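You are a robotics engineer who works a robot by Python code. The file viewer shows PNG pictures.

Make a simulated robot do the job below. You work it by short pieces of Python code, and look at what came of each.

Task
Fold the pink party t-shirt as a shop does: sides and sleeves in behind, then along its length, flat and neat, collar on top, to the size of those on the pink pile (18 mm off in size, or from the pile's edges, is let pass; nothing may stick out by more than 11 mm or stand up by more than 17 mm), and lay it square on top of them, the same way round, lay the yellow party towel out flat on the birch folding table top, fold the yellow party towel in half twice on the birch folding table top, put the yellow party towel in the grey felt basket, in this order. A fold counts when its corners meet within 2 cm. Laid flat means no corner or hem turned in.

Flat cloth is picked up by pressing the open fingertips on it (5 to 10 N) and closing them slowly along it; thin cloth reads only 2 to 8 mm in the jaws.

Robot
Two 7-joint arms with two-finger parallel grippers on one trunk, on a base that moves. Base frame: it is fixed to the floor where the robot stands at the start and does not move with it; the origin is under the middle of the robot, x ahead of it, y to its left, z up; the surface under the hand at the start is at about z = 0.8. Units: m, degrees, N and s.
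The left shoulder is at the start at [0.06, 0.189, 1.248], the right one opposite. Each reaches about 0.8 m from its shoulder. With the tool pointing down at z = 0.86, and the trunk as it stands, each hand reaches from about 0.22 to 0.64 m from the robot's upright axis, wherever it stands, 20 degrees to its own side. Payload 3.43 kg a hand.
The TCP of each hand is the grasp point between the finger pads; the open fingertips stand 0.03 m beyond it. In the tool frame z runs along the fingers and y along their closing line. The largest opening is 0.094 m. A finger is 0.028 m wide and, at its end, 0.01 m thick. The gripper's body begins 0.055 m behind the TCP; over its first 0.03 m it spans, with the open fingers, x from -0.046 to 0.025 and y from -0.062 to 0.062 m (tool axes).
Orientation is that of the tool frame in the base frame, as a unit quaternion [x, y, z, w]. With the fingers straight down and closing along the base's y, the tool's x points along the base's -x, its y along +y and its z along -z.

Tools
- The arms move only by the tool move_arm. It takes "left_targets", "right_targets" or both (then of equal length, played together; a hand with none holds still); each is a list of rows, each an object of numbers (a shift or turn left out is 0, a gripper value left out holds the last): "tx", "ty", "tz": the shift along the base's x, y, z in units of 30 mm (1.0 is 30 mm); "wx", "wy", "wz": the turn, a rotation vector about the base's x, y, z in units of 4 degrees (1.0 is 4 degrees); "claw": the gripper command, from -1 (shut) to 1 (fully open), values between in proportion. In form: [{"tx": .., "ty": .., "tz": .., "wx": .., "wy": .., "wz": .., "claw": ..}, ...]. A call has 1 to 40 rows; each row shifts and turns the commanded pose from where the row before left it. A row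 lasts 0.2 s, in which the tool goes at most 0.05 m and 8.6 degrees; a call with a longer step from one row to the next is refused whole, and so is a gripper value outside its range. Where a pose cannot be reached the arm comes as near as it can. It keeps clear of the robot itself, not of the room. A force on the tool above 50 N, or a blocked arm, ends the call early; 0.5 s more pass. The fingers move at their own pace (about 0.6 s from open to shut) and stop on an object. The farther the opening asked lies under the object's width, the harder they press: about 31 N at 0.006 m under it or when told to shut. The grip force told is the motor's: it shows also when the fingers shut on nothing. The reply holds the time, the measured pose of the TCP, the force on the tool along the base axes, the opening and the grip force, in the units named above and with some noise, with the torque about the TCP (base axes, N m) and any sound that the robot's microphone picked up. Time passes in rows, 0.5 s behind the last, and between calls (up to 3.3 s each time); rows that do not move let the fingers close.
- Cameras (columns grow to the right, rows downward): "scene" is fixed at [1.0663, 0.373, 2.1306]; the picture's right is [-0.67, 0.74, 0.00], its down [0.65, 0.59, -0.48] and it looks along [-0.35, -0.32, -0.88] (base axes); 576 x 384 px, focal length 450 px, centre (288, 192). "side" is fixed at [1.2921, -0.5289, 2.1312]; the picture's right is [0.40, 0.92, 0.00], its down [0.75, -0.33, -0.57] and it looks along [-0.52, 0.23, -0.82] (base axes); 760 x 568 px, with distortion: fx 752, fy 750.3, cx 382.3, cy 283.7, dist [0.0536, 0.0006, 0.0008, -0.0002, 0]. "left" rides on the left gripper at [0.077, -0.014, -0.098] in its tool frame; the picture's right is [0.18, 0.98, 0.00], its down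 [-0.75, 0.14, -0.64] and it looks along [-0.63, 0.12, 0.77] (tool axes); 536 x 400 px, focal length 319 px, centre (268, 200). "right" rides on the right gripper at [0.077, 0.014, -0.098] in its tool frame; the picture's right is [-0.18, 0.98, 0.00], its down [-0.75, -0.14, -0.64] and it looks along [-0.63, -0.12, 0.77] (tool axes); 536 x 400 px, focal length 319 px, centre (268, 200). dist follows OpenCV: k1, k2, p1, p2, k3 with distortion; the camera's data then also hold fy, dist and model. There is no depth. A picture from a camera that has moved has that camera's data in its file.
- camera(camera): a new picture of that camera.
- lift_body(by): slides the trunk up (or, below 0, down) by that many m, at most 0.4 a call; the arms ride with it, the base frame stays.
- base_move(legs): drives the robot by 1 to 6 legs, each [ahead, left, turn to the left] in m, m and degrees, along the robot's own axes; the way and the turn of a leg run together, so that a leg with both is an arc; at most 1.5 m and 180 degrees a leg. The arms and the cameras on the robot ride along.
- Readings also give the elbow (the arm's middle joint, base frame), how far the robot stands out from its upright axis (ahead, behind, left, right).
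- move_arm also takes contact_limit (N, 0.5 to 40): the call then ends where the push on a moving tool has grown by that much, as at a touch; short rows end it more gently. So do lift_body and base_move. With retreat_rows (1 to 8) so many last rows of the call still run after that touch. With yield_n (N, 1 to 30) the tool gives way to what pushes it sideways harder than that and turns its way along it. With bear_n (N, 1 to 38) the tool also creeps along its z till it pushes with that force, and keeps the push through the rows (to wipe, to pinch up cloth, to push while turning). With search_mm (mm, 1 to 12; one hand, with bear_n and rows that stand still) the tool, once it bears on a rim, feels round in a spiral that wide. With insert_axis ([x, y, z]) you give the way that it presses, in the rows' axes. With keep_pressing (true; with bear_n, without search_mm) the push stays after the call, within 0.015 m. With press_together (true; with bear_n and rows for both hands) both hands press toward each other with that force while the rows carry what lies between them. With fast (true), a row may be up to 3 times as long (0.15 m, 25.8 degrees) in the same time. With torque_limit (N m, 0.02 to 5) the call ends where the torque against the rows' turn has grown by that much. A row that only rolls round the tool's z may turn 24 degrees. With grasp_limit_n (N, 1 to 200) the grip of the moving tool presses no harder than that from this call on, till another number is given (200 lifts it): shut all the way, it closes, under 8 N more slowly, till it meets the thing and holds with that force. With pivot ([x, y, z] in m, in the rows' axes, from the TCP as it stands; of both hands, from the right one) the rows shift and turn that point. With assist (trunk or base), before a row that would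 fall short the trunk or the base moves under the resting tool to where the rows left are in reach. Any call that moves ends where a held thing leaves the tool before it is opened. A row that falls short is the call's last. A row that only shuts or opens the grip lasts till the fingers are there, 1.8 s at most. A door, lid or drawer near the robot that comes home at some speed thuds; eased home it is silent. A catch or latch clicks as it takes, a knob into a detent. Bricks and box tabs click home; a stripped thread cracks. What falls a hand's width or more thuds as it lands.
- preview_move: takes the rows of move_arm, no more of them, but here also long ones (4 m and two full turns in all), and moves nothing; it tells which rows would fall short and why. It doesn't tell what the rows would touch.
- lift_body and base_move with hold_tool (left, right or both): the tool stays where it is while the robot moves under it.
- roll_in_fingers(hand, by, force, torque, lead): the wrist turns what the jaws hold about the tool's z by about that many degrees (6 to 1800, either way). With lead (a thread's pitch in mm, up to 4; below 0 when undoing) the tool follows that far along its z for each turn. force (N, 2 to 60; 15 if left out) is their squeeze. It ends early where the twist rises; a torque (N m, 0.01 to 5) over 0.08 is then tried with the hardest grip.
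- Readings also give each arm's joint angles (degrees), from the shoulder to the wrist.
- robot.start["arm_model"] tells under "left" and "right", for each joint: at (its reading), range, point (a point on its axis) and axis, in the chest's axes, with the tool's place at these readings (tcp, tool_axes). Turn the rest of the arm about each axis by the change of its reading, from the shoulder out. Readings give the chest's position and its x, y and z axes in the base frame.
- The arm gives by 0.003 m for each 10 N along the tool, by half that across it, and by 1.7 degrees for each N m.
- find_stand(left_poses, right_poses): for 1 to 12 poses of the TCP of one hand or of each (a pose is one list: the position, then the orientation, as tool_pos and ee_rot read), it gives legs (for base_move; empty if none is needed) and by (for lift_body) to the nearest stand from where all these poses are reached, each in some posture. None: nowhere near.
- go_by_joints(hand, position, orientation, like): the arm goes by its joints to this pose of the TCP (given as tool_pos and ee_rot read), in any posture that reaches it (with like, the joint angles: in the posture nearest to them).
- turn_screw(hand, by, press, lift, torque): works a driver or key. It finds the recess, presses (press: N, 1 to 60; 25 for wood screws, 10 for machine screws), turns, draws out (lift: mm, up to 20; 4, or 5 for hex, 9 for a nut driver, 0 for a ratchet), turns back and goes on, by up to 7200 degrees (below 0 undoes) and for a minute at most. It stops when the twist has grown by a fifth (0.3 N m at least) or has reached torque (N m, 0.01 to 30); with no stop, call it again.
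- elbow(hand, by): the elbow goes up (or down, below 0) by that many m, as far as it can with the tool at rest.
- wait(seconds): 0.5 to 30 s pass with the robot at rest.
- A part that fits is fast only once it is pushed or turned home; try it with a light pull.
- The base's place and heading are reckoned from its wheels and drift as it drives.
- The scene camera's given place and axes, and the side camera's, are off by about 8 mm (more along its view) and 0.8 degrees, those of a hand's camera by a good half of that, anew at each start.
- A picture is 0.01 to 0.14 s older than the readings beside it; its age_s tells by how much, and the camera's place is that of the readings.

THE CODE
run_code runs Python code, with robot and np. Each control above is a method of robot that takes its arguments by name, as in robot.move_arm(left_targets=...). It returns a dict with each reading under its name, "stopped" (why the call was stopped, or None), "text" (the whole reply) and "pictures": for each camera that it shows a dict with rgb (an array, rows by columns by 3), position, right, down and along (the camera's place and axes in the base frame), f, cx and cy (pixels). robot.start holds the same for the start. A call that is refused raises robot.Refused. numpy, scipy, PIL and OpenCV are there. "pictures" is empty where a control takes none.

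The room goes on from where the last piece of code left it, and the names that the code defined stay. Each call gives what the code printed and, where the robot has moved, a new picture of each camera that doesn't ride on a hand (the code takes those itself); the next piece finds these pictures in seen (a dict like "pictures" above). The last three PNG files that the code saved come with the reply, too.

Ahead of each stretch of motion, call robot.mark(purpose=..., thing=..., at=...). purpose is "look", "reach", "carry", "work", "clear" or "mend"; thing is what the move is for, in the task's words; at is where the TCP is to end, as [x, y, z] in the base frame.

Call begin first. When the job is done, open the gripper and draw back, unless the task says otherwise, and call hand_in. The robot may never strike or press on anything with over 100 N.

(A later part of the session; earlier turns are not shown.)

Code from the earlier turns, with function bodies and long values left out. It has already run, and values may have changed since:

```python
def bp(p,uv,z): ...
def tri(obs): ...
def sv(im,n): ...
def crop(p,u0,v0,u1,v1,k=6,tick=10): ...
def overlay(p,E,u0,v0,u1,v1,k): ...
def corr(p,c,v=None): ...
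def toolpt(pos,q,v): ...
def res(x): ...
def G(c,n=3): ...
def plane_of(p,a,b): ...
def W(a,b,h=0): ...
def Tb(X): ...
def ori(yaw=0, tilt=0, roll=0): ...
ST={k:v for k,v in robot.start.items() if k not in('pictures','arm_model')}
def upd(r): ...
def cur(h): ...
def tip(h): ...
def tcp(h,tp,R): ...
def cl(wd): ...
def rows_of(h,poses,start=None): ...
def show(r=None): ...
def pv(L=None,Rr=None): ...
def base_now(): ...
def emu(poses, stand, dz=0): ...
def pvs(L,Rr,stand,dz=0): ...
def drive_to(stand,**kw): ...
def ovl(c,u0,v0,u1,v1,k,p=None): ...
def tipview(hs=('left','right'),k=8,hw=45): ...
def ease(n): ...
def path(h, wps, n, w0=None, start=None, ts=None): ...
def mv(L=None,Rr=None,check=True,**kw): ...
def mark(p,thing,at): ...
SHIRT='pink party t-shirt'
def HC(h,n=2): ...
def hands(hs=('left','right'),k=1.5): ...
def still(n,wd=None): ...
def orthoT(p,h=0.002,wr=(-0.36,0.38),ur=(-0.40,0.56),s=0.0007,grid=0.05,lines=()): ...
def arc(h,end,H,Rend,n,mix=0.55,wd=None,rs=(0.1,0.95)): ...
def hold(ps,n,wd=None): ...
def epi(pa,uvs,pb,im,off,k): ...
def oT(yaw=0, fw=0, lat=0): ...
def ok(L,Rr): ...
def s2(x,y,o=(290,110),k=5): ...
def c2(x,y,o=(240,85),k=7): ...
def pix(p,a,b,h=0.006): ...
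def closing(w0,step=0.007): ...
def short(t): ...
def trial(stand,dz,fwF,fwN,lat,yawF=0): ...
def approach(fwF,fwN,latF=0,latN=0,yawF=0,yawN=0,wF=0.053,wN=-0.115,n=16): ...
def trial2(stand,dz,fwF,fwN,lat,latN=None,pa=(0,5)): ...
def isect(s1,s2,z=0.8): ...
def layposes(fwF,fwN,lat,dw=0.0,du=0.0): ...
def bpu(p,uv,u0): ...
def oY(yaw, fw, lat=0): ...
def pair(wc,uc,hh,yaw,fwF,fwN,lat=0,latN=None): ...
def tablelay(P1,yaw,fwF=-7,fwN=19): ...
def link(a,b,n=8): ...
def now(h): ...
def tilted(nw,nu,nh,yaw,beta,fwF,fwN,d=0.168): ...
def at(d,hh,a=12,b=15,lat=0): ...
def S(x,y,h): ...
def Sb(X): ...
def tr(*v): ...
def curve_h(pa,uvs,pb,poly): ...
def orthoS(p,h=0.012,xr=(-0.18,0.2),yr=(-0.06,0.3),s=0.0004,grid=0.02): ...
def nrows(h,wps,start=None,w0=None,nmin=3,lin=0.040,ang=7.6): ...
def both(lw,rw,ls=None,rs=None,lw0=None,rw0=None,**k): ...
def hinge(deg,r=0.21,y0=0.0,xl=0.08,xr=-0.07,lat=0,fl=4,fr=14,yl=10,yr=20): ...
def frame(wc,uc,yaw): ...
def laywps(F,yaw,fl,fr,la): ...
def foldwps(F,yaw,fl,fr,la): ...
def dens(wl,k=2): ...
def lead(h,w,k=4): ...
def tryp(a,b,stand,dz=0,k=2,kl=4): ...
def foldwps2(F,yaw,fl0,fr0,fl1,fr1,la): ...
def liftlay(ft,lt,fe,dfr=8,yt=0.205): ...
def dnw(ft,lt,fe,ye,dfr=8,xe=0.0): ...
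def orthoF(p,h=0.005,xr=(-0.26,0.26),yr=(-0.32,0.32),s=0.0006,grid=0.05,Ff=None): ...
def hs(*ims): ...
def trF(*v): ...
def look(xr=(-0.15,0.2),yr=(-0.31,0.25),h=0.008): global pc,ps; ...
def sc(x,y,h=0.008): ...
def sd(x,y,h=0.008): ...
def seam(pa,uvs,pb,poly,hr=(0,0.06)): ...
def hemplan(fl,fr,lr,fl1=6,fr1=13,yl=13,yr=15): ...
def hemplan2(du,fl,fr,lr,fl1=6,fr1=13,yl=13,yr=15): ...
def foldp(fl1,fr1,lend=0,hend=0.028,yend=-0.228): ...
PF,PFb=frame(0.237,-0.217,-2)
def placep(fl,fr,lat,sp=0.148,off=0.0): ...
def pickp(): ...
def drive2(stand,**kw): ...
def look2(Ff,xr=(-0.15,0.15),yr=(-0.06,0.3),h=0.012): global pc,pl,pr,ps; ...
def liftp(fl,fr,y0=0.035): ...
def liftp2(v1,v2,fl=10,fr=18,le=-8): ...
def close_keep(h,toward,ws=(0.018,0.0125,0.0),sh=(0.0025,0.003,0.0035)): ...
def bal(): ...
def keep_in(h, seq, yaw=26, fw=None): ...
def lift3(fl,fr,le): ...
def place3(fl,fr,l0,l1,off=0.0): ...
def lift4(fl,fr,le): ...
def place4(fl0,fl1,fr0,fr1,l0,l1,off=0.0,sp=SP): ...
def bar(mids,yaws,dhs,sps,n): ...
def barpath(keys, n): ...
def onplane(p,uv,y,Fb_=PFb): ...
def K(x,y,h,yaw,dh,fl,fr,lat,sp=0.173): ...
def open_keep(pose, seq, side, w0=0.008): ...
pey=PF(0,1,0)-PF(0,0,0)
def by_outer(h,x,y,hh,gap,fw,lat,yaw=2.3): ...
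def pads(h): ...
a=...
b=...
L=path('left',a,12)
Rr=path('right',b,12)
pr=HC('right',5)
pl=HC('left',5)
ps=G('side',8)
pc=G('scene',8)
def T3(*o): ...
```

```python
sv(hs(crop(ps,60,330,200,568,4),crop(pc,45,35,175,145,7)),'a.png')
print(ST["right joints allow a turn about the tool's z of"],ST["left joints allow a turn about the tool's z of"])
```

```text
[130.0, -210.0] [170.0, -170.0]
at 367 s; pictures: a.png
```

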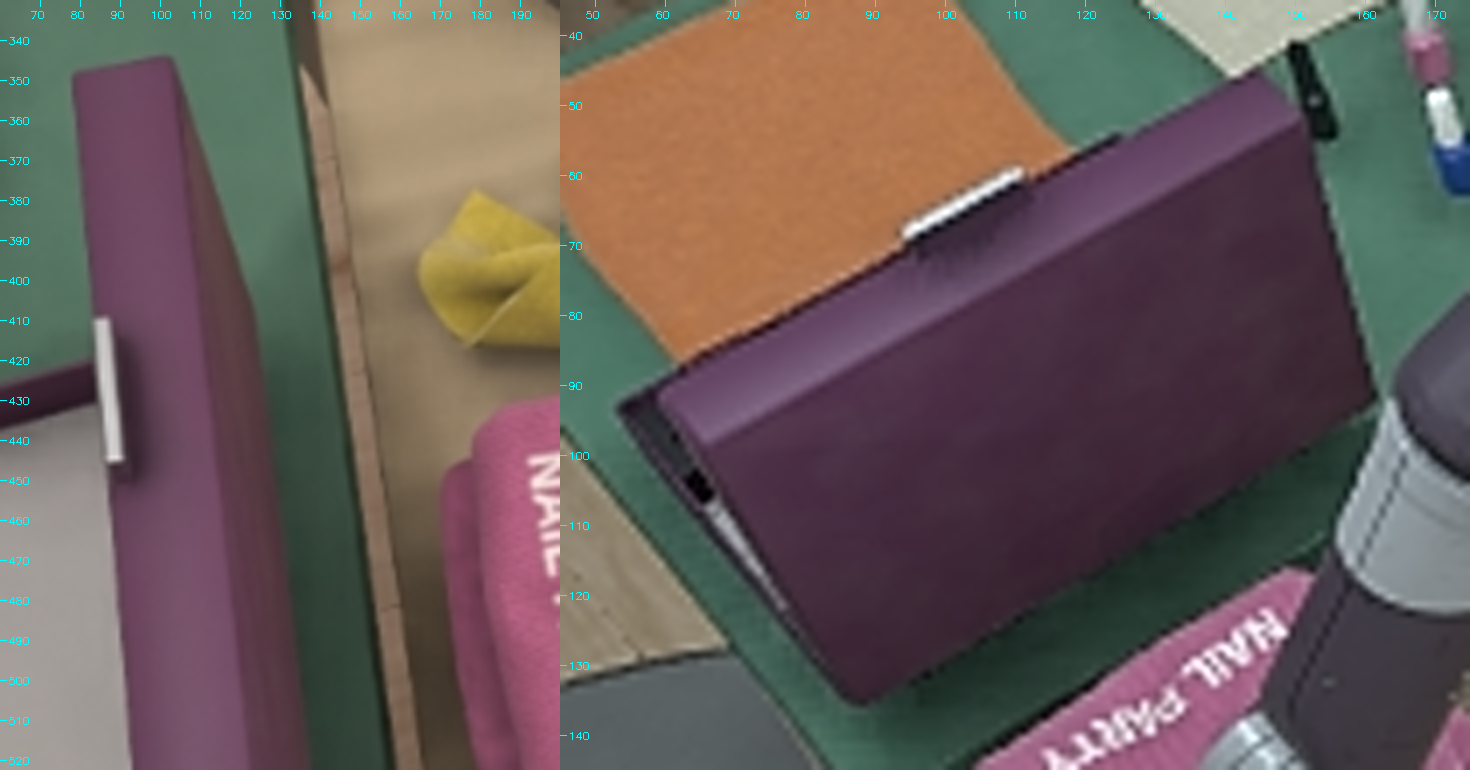

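```python
print('near top',T3((ps,(103.5,344.5)),(pc,(151,51.5))))
print('near bottom',T3((ps,(124,410)),(pc,(161.5,93))))
Xt=tri([(ps,(103.5,344.5)),(pc,(151,51.5))])[0]; Xb=tri([(ps,(124,410)),(pc,(161.5,93))])[0]
print('far top',np.round(PFb(bp(pc,(66,99),Xt[2])[0]),3),'side line',np.round(PFb(bp(ps,(122.5,520),Xt[2])[0]),3),'far bottom',np.round(PFb(bp(pc,(88,136),Xb[2])[0]),3),np.round(PFb(bp(ps,(137.5,520),Xb[2])[0]),3))
def PP(h,x,y,hh,fw,lat,gap=None,yaw=1.5): return (PF(x,y,hh+(0.003 if h=='left' else -0.003)),oY(yaw,fw,lat),gap)
for fl in (18,22,26,30):
  for lat in (-3,-10):
    a=[PP('left',0.07,0.05,0.14,12,-15),PP('left',0.065,-0.075,0.125,fl,-15),PP('left',0.065,-0.083,0.063,fl,lat),PP('left',0.065,-0.10,0.066,fl,-20)]
    b=[PP('right',-0.08,0.04,0.14,13,-15),PP('right',-0.065,-0.082,0.125,fl,-15),PP('right',-0.065,-0.09,0.063,fl,lat),PP('right',-0.065,-0.107,0.066,fl,-20)]
    o,t=ok(path('left',a,16),path('right',b,16)); print(fl,lat,o,t[:160].replace('\n','|'))
for fr in (0,5,10,15):
    b=[PP('right',-0.05,0.04,0.14,11,-15),PP('right',0.0,-0.078,0.125,fr+3,-15),PP('right',0,-0.086,0.063,fr,-3),PP('right',0,-0.104,0.066,fr,-20)]
    o,t=ok(None,path('right',b,16)); print('right only',fr,o,t[:160])
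```

```text
near top (array([-0.1826, -0.1613,  0.2794]), [0.0004, 0.0004])
near bottom (array([-0.1796, -0.1927,  0.0567]), [0.0008, 0.0008])
far top [ 0.12  -0.149  0.279] side line [ 0.111 -0.151  0.279] far bottom [ 0.123 -0.183  0.057] [ 0.03  -0.185  0.057]
18 -3 False left hand would fall short: row 12, 13 (row 12: the arm is stretched; short by 0.026 m and 4.0 degrees; no clear posture reaches the last pose from here; it doe
18 -10 False left hand would fall short: row 13 (row 13: the arm is stretched; short by 0.027 m and 2.0 degrees; no clear posture reaches the last pose from here; it does wi
22 -3 False left hand would fall short: row 12, 13 (row 12: the arm is stretched; short by 0.011 m and 1.0 degrees; no clear posture reaches the last pose from here; it doe
22 -10 False left hand would fall short: row 13 (row 13: the arm is stretched; short by 0.008 m and 1.0 degrees; no clear posture reaches the last pose from here; it does wi
26 -3 False left hand would fall short: row 13 (row 13: the arm is stretched; short by 0.018 m and 3.0 degrees; the last pose is in reach with the trunk moved by -0.3 m; wi
26 -10 True every row is in reach
30 -3 False left hand would fall short: row 13 (row 13: the arm is stretched; short by 0.01 m and 2.0 degrees; the last pose is in reach with the trunk moved by -0.3 m; wit
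30 -10 True every row is in reach
right only 0 False right hand would fall short: row 11, 12, 13, 16 (row 11: joint 6 at its end (1 is at the shoulder); short by 0.013 m and 3.0 degrees; the last pose is in reach 
right only 5 True every row is in reach
right only 10 True every row is in reach
right only 15 True every row is in reach
at 367 s; pictures: scene, side
```

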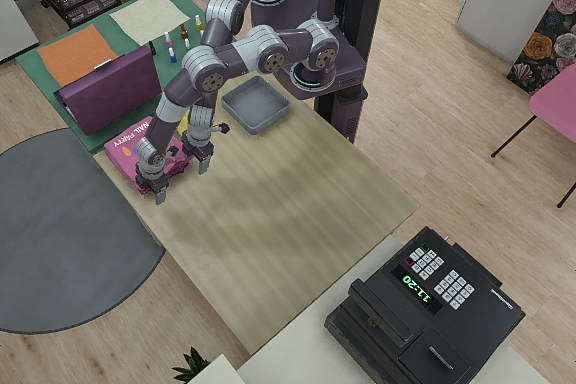

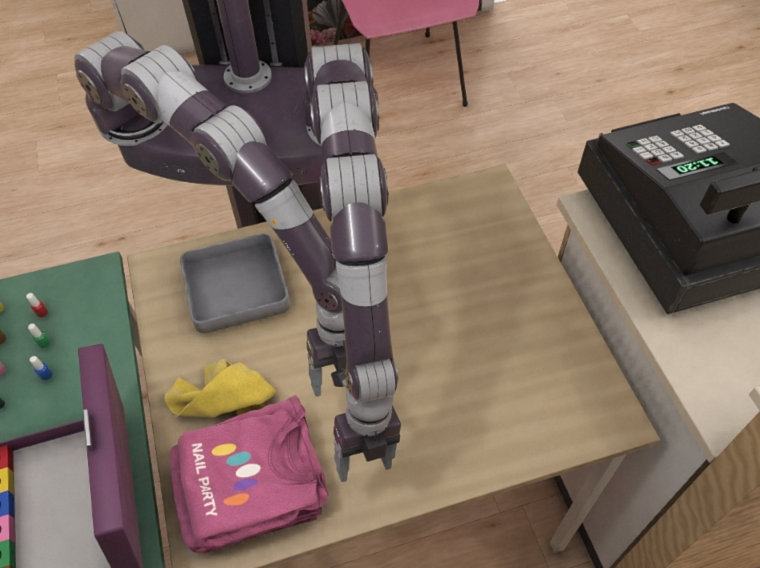

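```python
b=[PP('right',-0.07,0.10,0.135,11,-10,0.058),PP('right',-0.02,0.0,0.14,10,-14,0.052),PP('right',0.004,-0.078,0.12,9,-13,0.048),PP('right',0.005,-0.088,0.092,8,-7,0.048),PP('right',0.005,-0.088,0.074,8,-3,0.048)]
Rr=path('right',b,nrows('right',b,lin=0.036)+1); print(len(Rr))
mark('mend',SHIRT,b[-1][0])
mv(None,Rr)
T0={h:np.array(ST[h+'_ft_torque']) for h in ('left','right')}; F0={h:np.array(ST[h+'_force']) for h in ('left','right')}
look2(PF,xr=(-0.15,0.15),yr=(-0.18,0.18),h=0.075)
```

```text
16
left tip [ 0.3159 -0.0229  0.1238] F [0.1, -0.2, 0.6] w 0.0659 gf 0.1 J [9.5, 70.2, 2.3, 69.7, 12.7, 26.4, 2.1]
right tip [ 0.2404 -0.3056  0.0704] F [0.5, -0.6, 0.8] w 0.0477 gf 0.1 J [-15.8, 92.0, 1.1, 31.4, -3.1, 47.0, -4.1]
t 370.9 base [0.1893, -0.3431, -26.2] chest [0.1961, -0.3447, 1.2801]
at 371 s; pictures: scene, side, a.png, c.png
```

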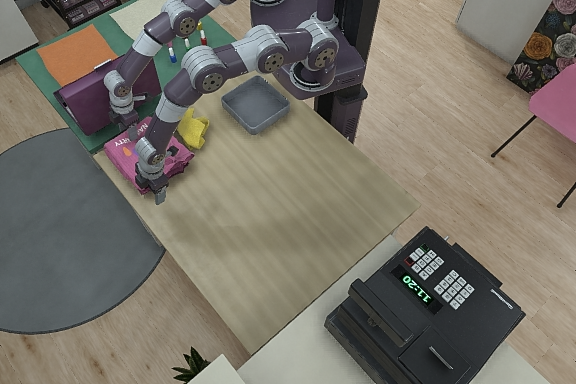

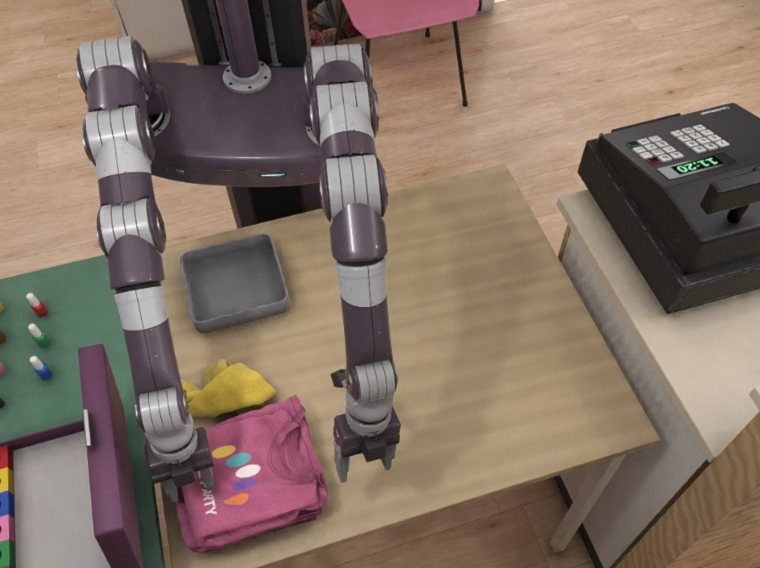

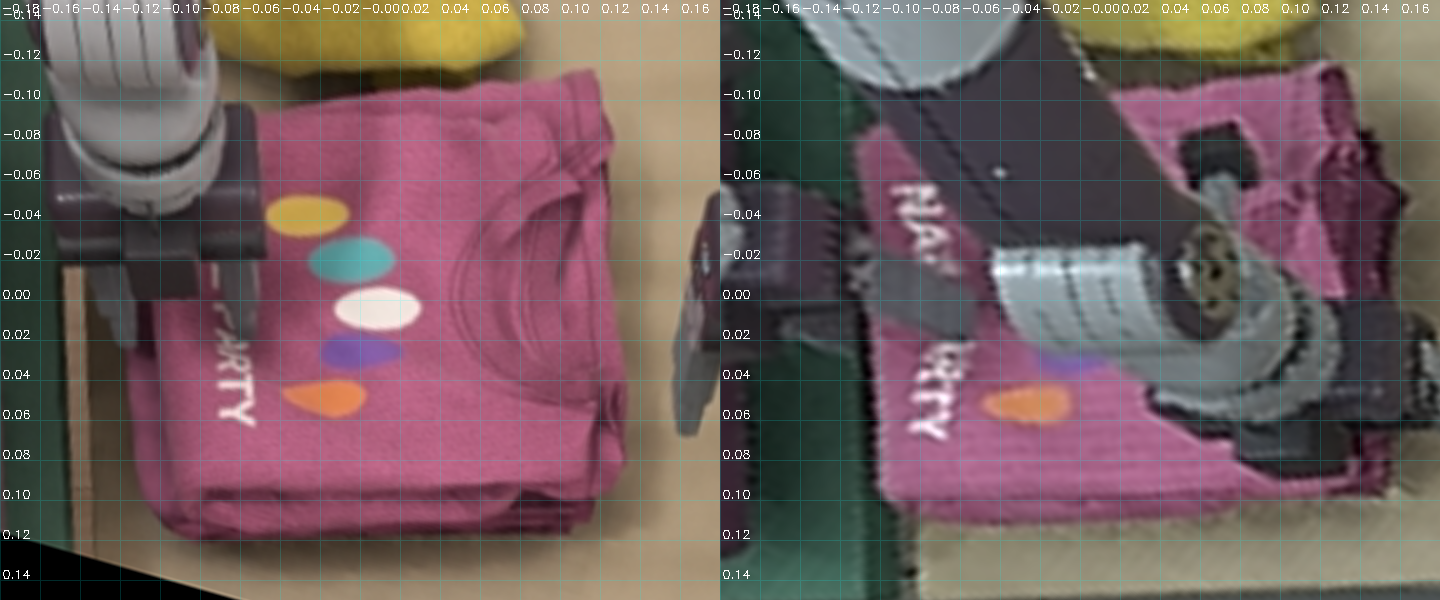

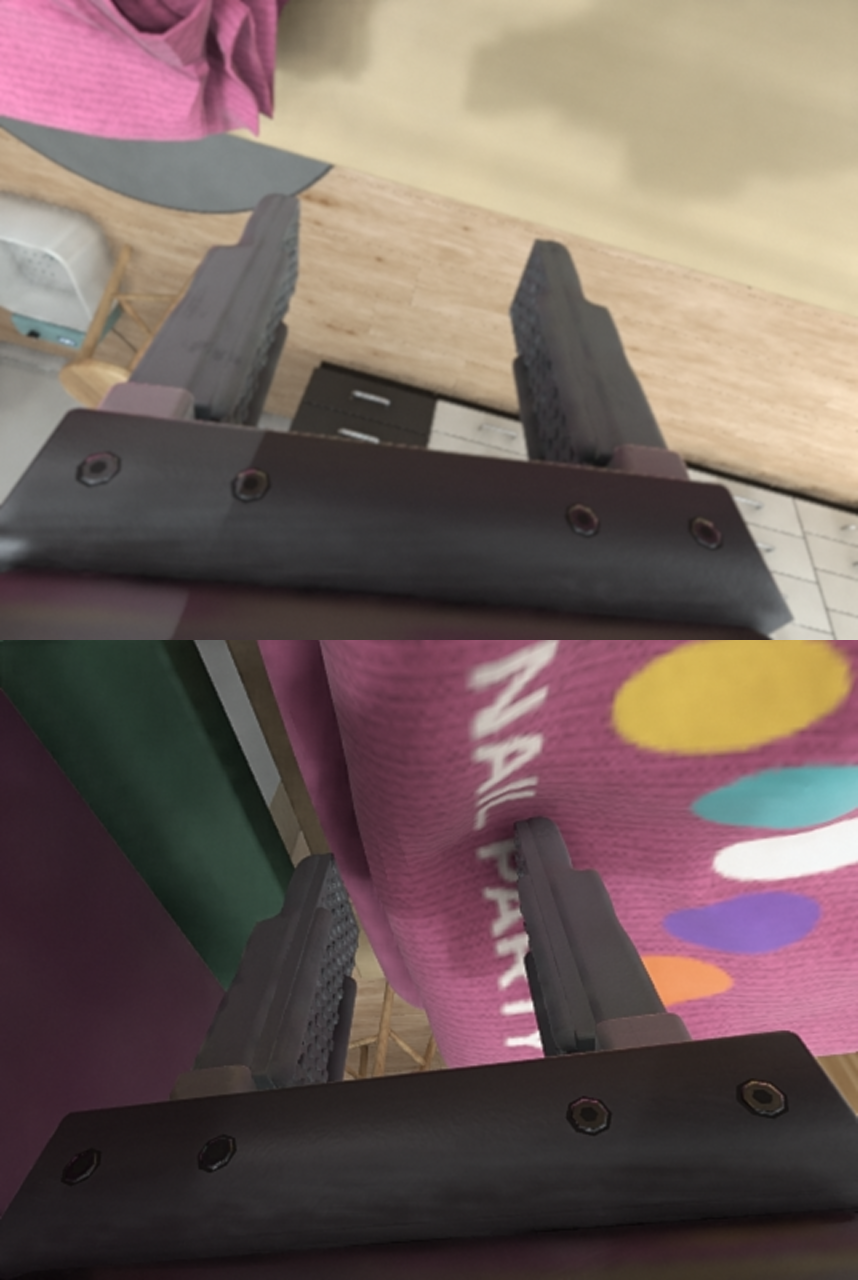

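```python
b=[PP('right',0.005,-0.088,0.055,8,-1,None)]
mv(None,path('right',b,4),contact_limit=2.0)
print(pads('right'))
pr=HC('right',3); sv(crop(pr,120,0,420,260,3),'a.png')
```

```text
STOPPED stopped in row 3 (right hand): the force on the tool changed by as much as was asked; the commanded pose now lies on the row's line, as far along as the tool got
left tip [ 0.3158 -0.0228  0.1238] F [0.4, -0.1, 0.4] w 0.0659 gf 0.1 J [9.5, 70.2, 2.2, 69.7, 12.7, 26.4, 2.1]
right tip [ 0.2398 -0.3056  0.0668] F [-0.5, 0.1, 2.1] w 0.0477 gf 0.1 J [-15.4, 93.6, 0.2, 30.1, -1.5, 47.8, -5.1]
t 372.1 base [0.1893, -0.3431, -26.2] chest [0.1959, -0.3444, 1.2801]
(array([ 0.0072, -0.1122,  0.0677]), array([ 0.0046, -0.0646,  0.066 ]))
at 372 s; pictures: scene, side, a.png
```

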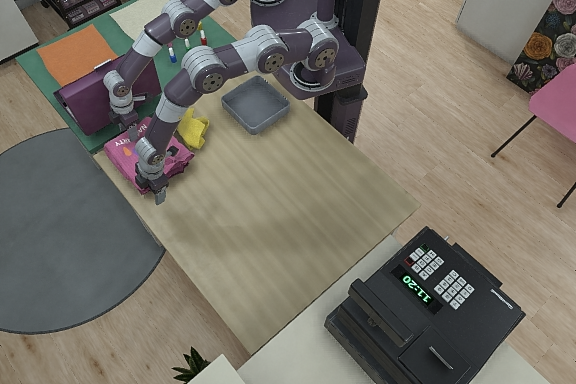

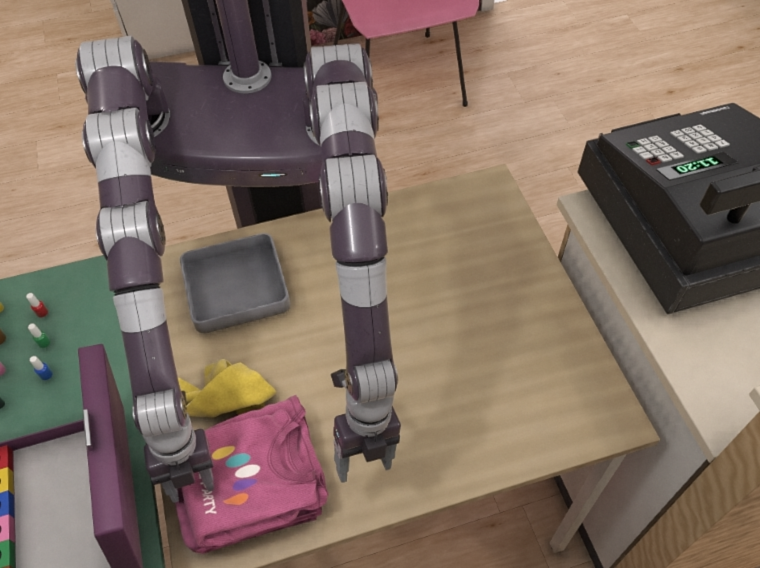

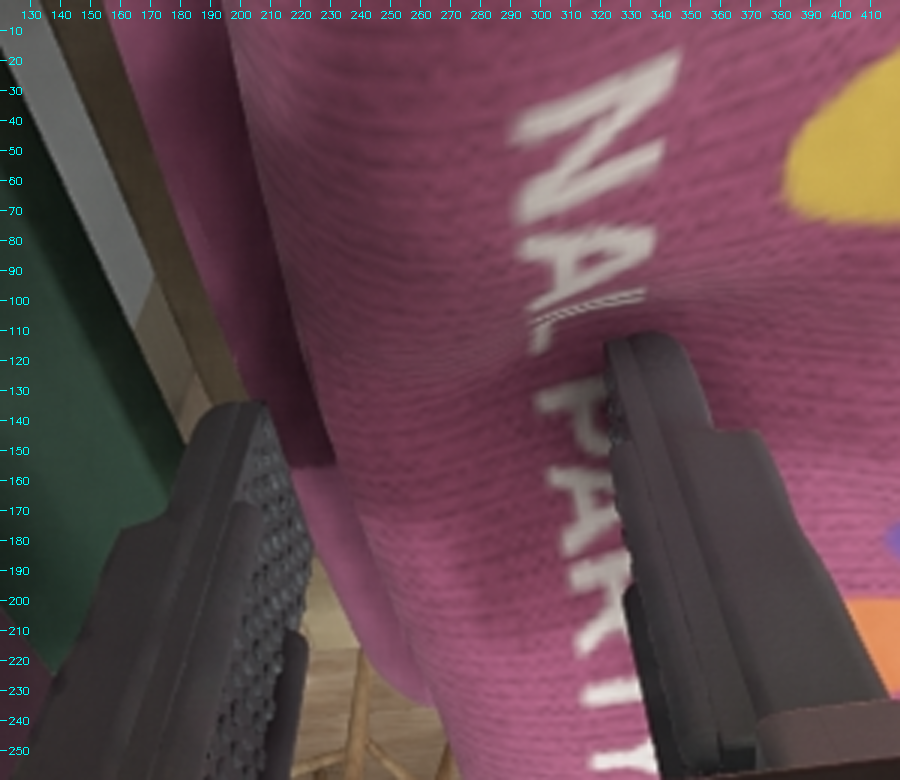

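```python
R_=cur('right')[1]; ax=R_.apply([0,1,0]); ax*=np.sign(ax@pey); Pin=tip('right')+ax*ST['right_grip_width']/2
Rr=[(Pin-ax*max(g,0.006)/2+np.array([0,0,0.0005]),R_,g) for g in (0.04,0.032,0.024,0.017,0.011)]
rows=rows_of('right',Rr); d=ax*0.002/0.03; rows+=[dict(tx=float(d[0]),ty=float(d[1]),claw=-1.0)]+still(3)
r=upd(robot.move_arm(right_targets=rows,grasp_limit_n=8)); show(r)
print(pads('right'))
look2(PF,xr=(-0.15,0.15),yr=(-0.18,0.18),h=0.075)
```

```text
left tip [ 0.3158 -0.0228  0.1238] F [0.2, -0.1, 0.4] w 0.0659 gf 0.0 J [9.5, 70.2, 2.3, 69.7, 12.7, 26.4, 2.1]
right tip [ 0.2396 -0.2853  0.0671] F [-0.2, -0.4, 1.9] w 0.0105 gf 2.1 J [-17.4, 92.5, 1.1, 31.1, -1.8, 47.1, -2.9]
t 374.8 base [0.1893, -0.3431, -26.2] chest [0.1959, -0.3444, 1.2801]
(array([ 0.0053, -0.0734,  0.0673]), array([ 0.0047, -0.0629,  0.0669]))
at 375 s; pictures: scene, side, a.png, c.png
```

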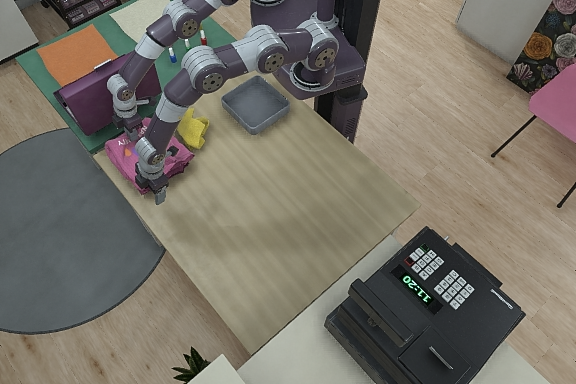

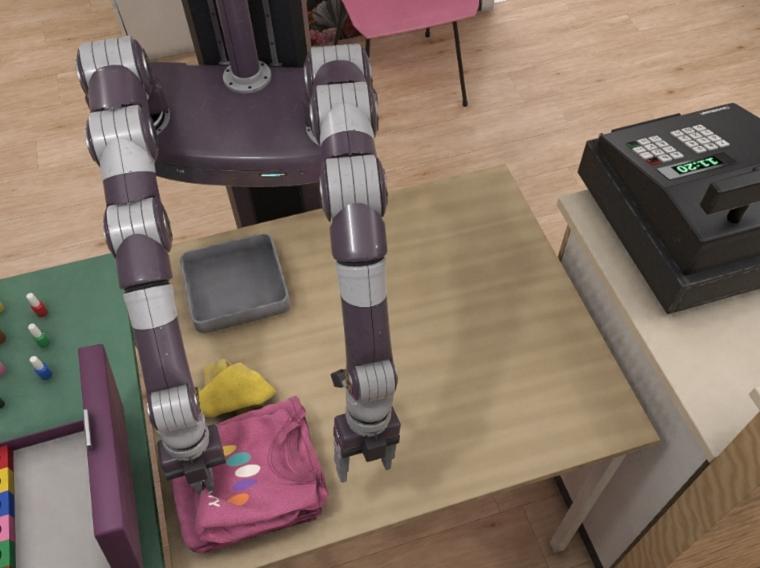

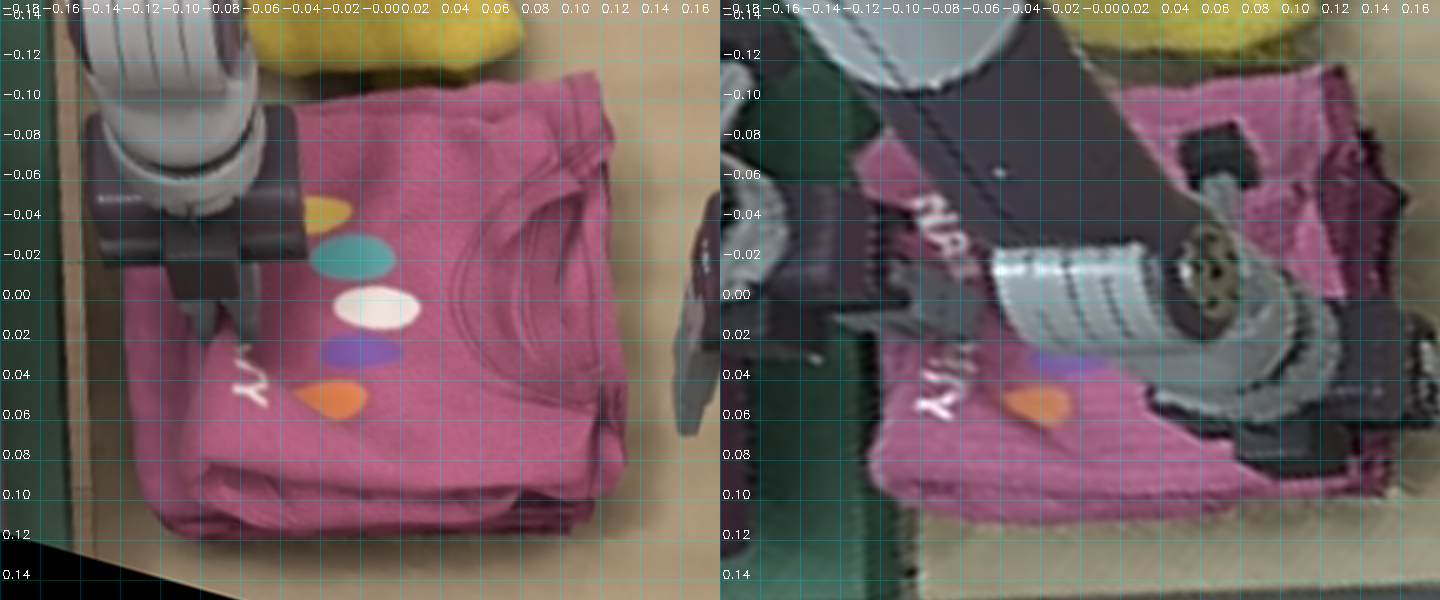

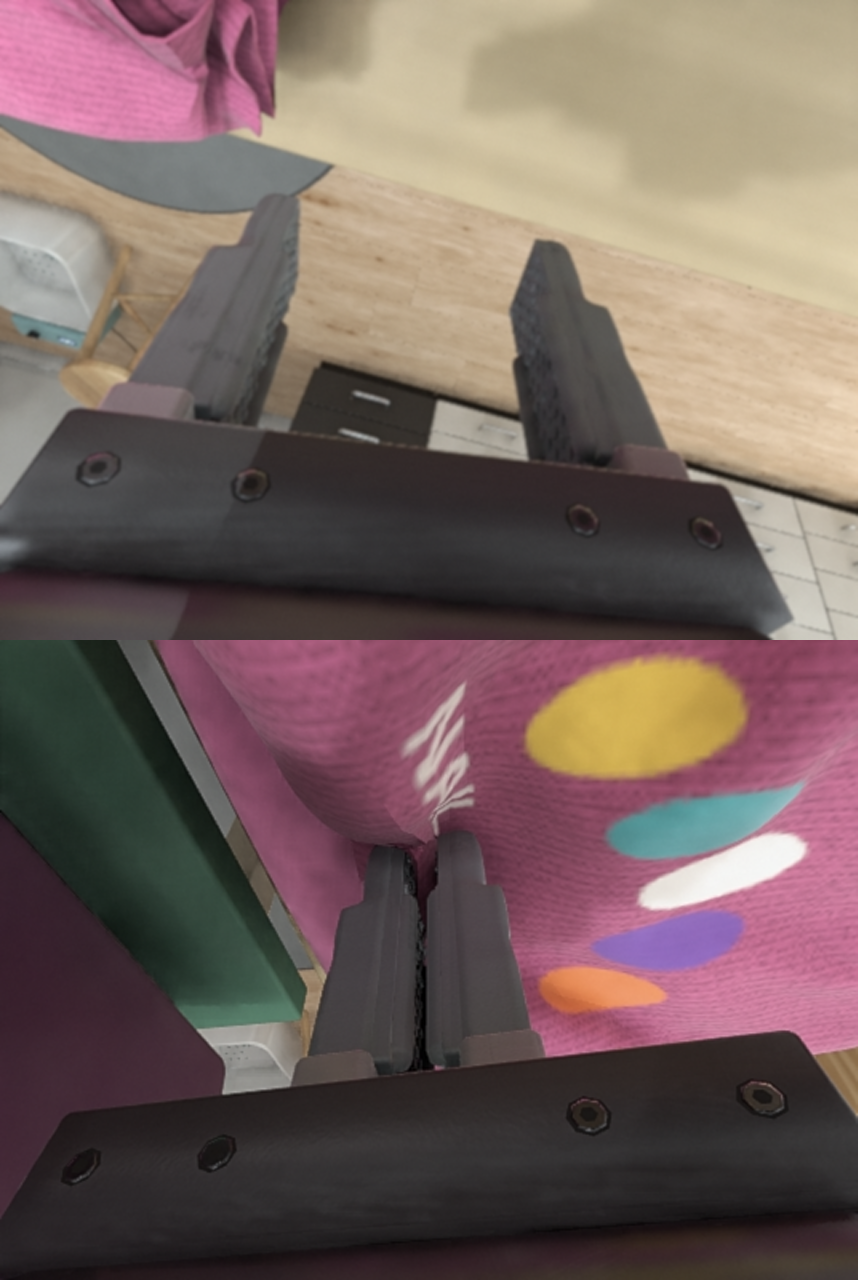

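```python
t0=PFb(tip('right'))
b=[(PF(t0[0],t0[1]-0.004,t0[2]+0.005),oY(1.5,9,-5),None),(PF(t0[0]+0.001,t0[1]-0.031,t0[2]+0.006),oY(1.5,11,-22),None)]
Rr=[(tip('right'),cur('right')[1],None)]*2+path('right',b,7)
mark('mend',SHIRT,b[-1][0]); mv(None,Rr)
print(pads('right'))
look2(PF,xr=(-0.15,0.15),yr=(-0.18,0.18),h=0.075)
```

```text
left tip [ 0.3159 -0.0226  0.1237] F [0.3, -0.1, 0.6] w 0.0659 gf 0.1 J [9.5, 70.2, 2.2, 69.7, 12.7, 26.4, 2.1]
right tip [ 0.2379 -0.3159  0.0725] F [0.2, 1.1, 0.7] w 0.0045 gf 9.5 J [-22.4, 86.8, 8.7, 35.3, -33.4, 42.8, 24.0]
t 378.2 base [0.1893, -0.3431, -26.2] chest [0.1965, -0.3442, 1.2802]
(array([ 0.0045, -0.1009,  0.0734]), array([ 0.0043, -0.0967,  0.0717]))
at 378 s; pictures: scene, side, a.png, c.png
```

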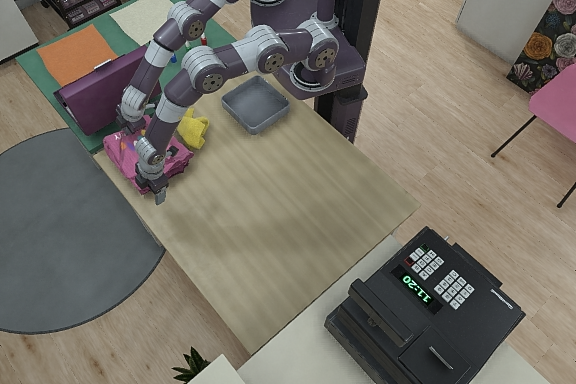

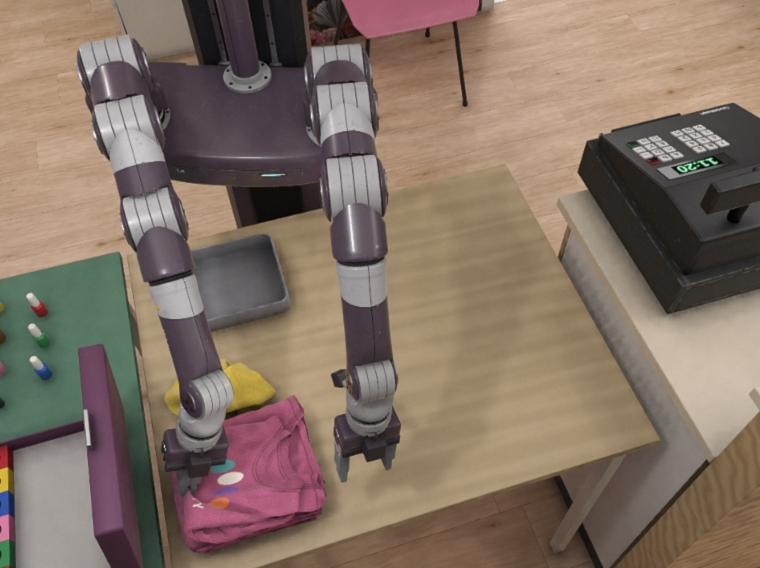

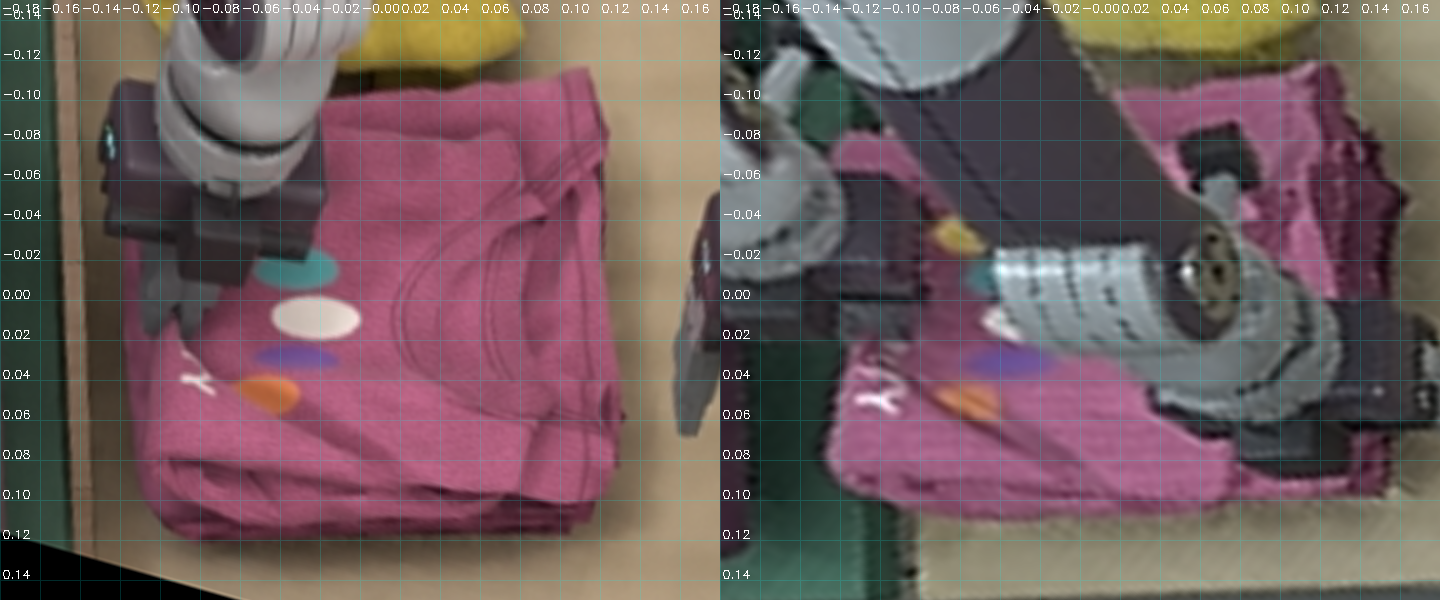

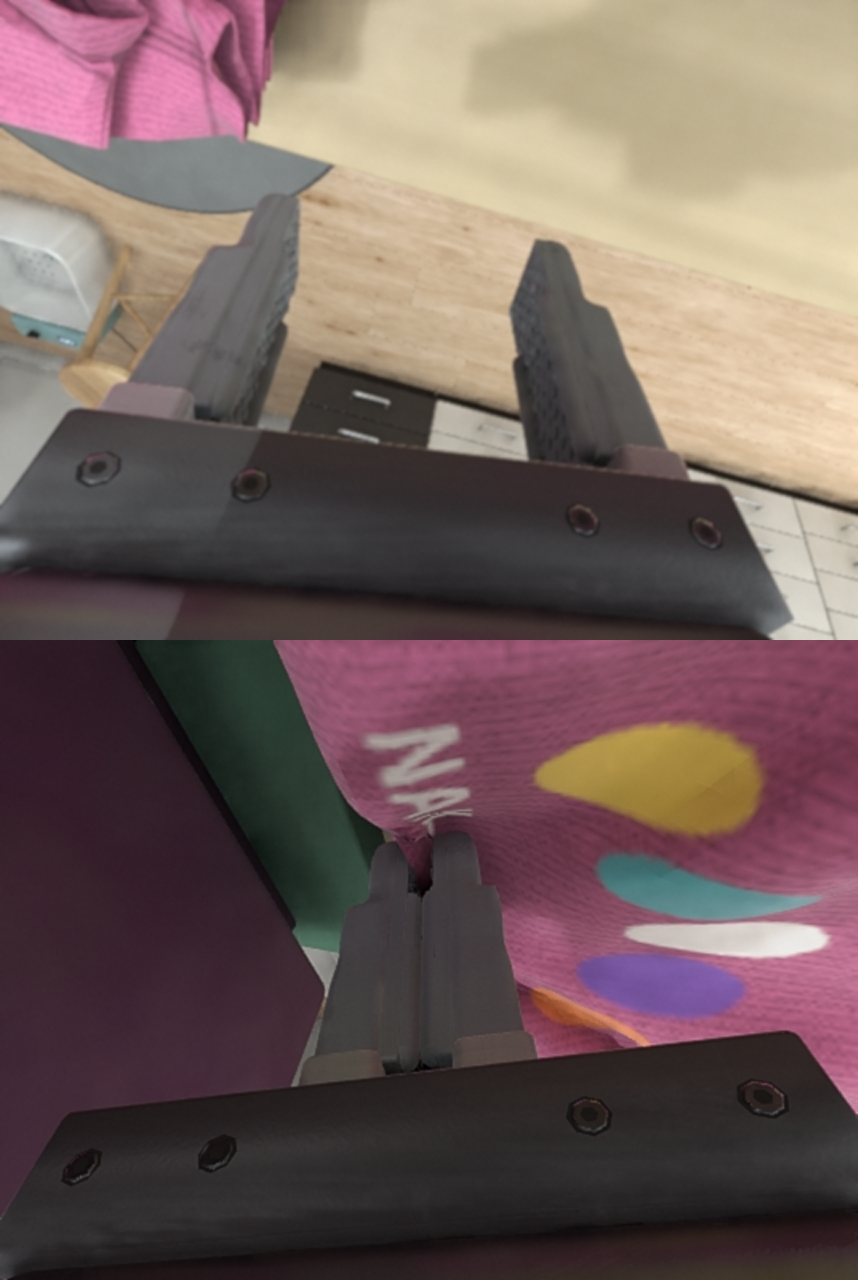

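```python
t0=PFb(tip('right'))
b=[(PF(t0[0]+0.001,t0[1]-0.02,t0[2]-0.001),oY(1.5,13,-30),None)]
Rr=path('right',b,5); mv(None,Rr)
print(pads('right'))
look2(PF,xr=(-0.15,0.15),yr=(-0.18,0.18),h=0.075)
```

```text
left tip [ 0.3159 -0.0225  0.1237] F [0.4, -0.2, 0.6] w 0.0659 gf 0.0 J [9.5, 70.2, 2.2, 69.7, 12.7, 26.4, 2.2]
right tip [ 0.2387 -0.3354  0.0717] F [-0.5, 1.8, 1.4] w 0.0045 gf 9.1 J [-23.4, 88.0, 10.9, 32.8, -45.3, 44.7, 34.5]
t 379.6 base [0.1893, -0.3431, -26.2] chest [0.1963, -0.3441, 1.2802]
(array([ 0.0058, -0.1203,  0.0728]), array([ 0.0059, -0.1163,  0.0706]))
at 380 s; pictures: scene, side, a.png, c.png
```

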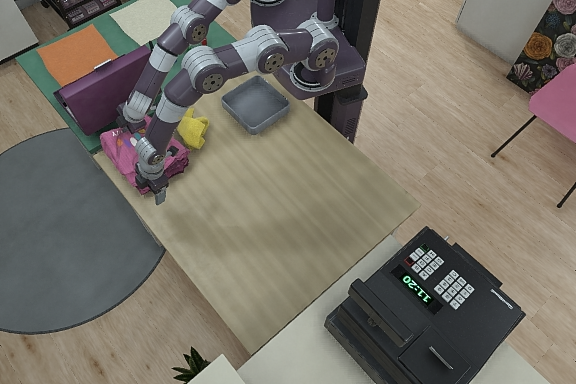

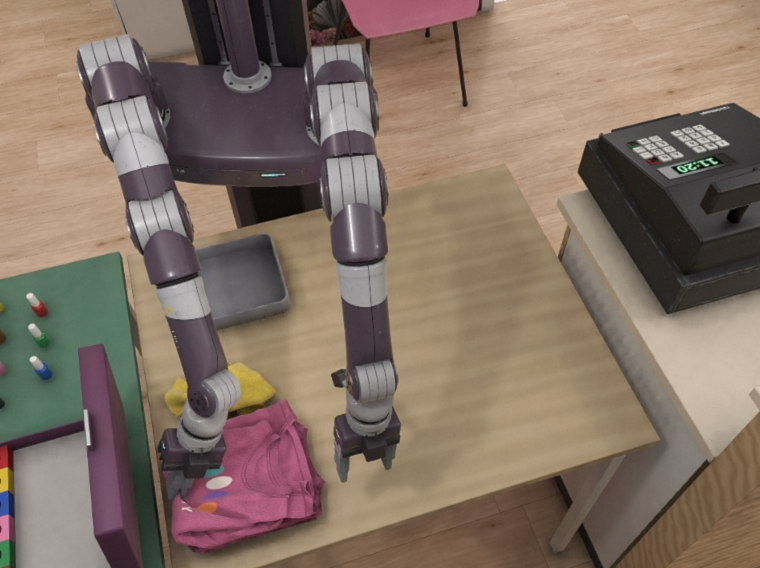

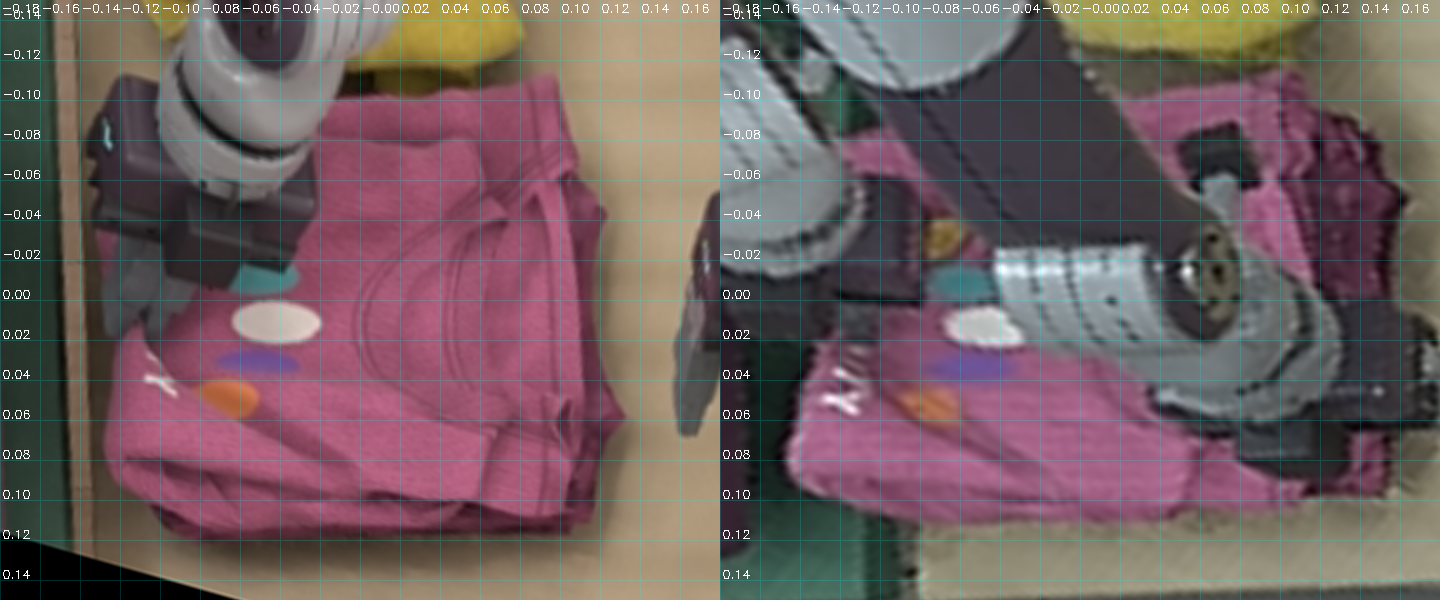

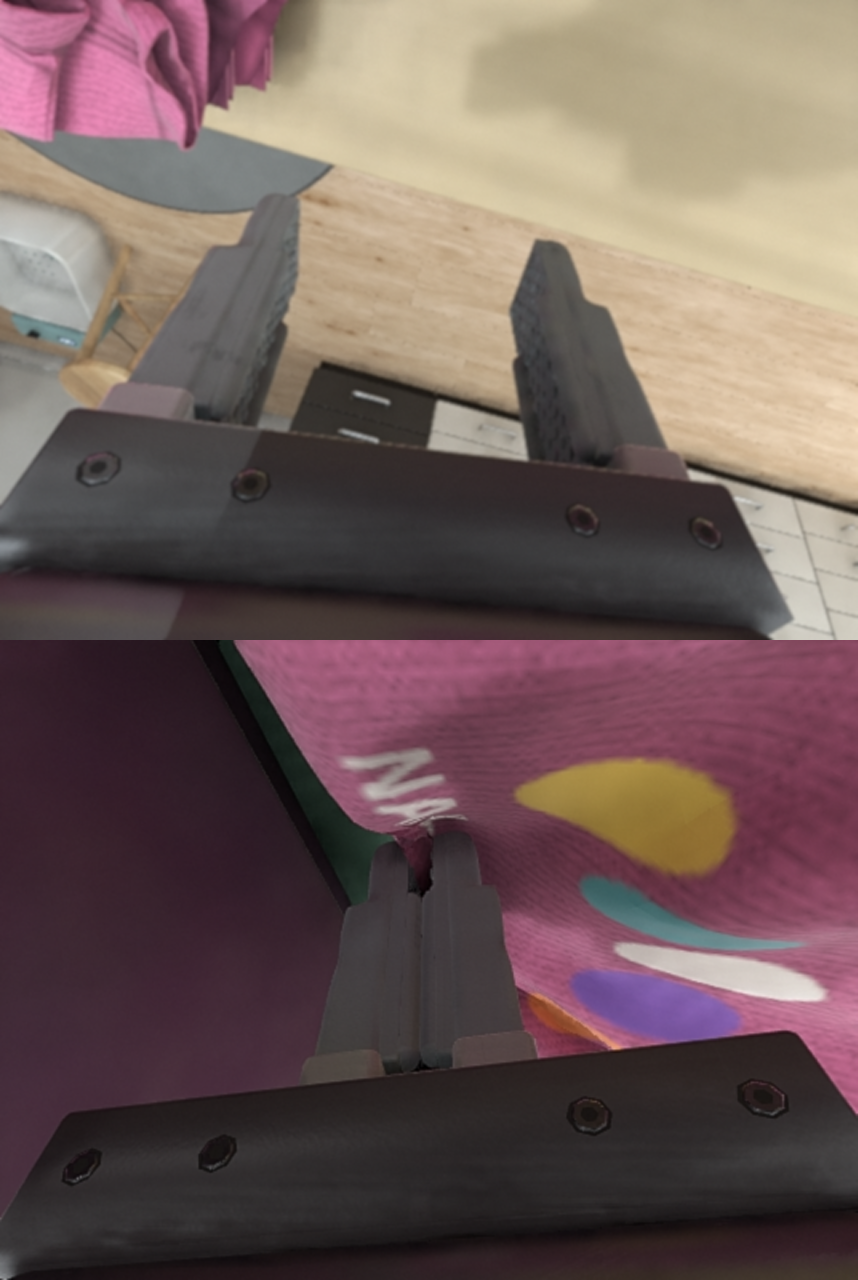

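```python
t0=PFb(tip('right'))
b=[(PF(t0[0],t0[1]-0.008,t0[2]+0.001),oY(1.5,13,-32),None)]
Rr=path('right',b,3)
p_,R_=Rr[-1][:2]
Rr+=[(p_+np.array([0,0,0.002]),R_,0.016),(p_+np.array([0,0,0.006])-0.003*pey,R_,0.028)]
b2=[(PF(t0[0],t0[1]+0.0,0.105),oY(1.5,13,-30),0.032),(PF(-0.01,-0.07,0.135),oY(1.5,12,-22),0.032),(PF(-0.05,0.02,0.14),oY(1.5,11,-14),0.032)]
Rr+=path('right',b2,9,w0=0.028,start=Rr[-1])
mark('clear',SHIRT,Rr[-1][0]); mv(None,Rr,grasp_limit_n=200)
look2(PF,xr=(-0.15,0.15),yr=(-0.18,0.18),h=0.075)
```

```text
left tip [ 0.3159 -0.0225  0.1237] F [0.4, 0.1, 0.6] w 0.0659 gf 0.1 J [9.5, 70.3, 2.2, 69.6, 12.7, 26.5, 2.2]
right tip [ 0.1882 -0.1957  0.1404] F [-0.4, 0.1, -0.1] w 0.0323 gf 0.1 J [-33.1, 60.1, 21.9, 56.7, -28.2, 36.5, 33.3]
t 383.4 base [0.1893, -0.3431, -26.2] chest [0.1963, -0.344, 1.2802]
at 383 s; pictures: scene, side, a.png, c.png
```

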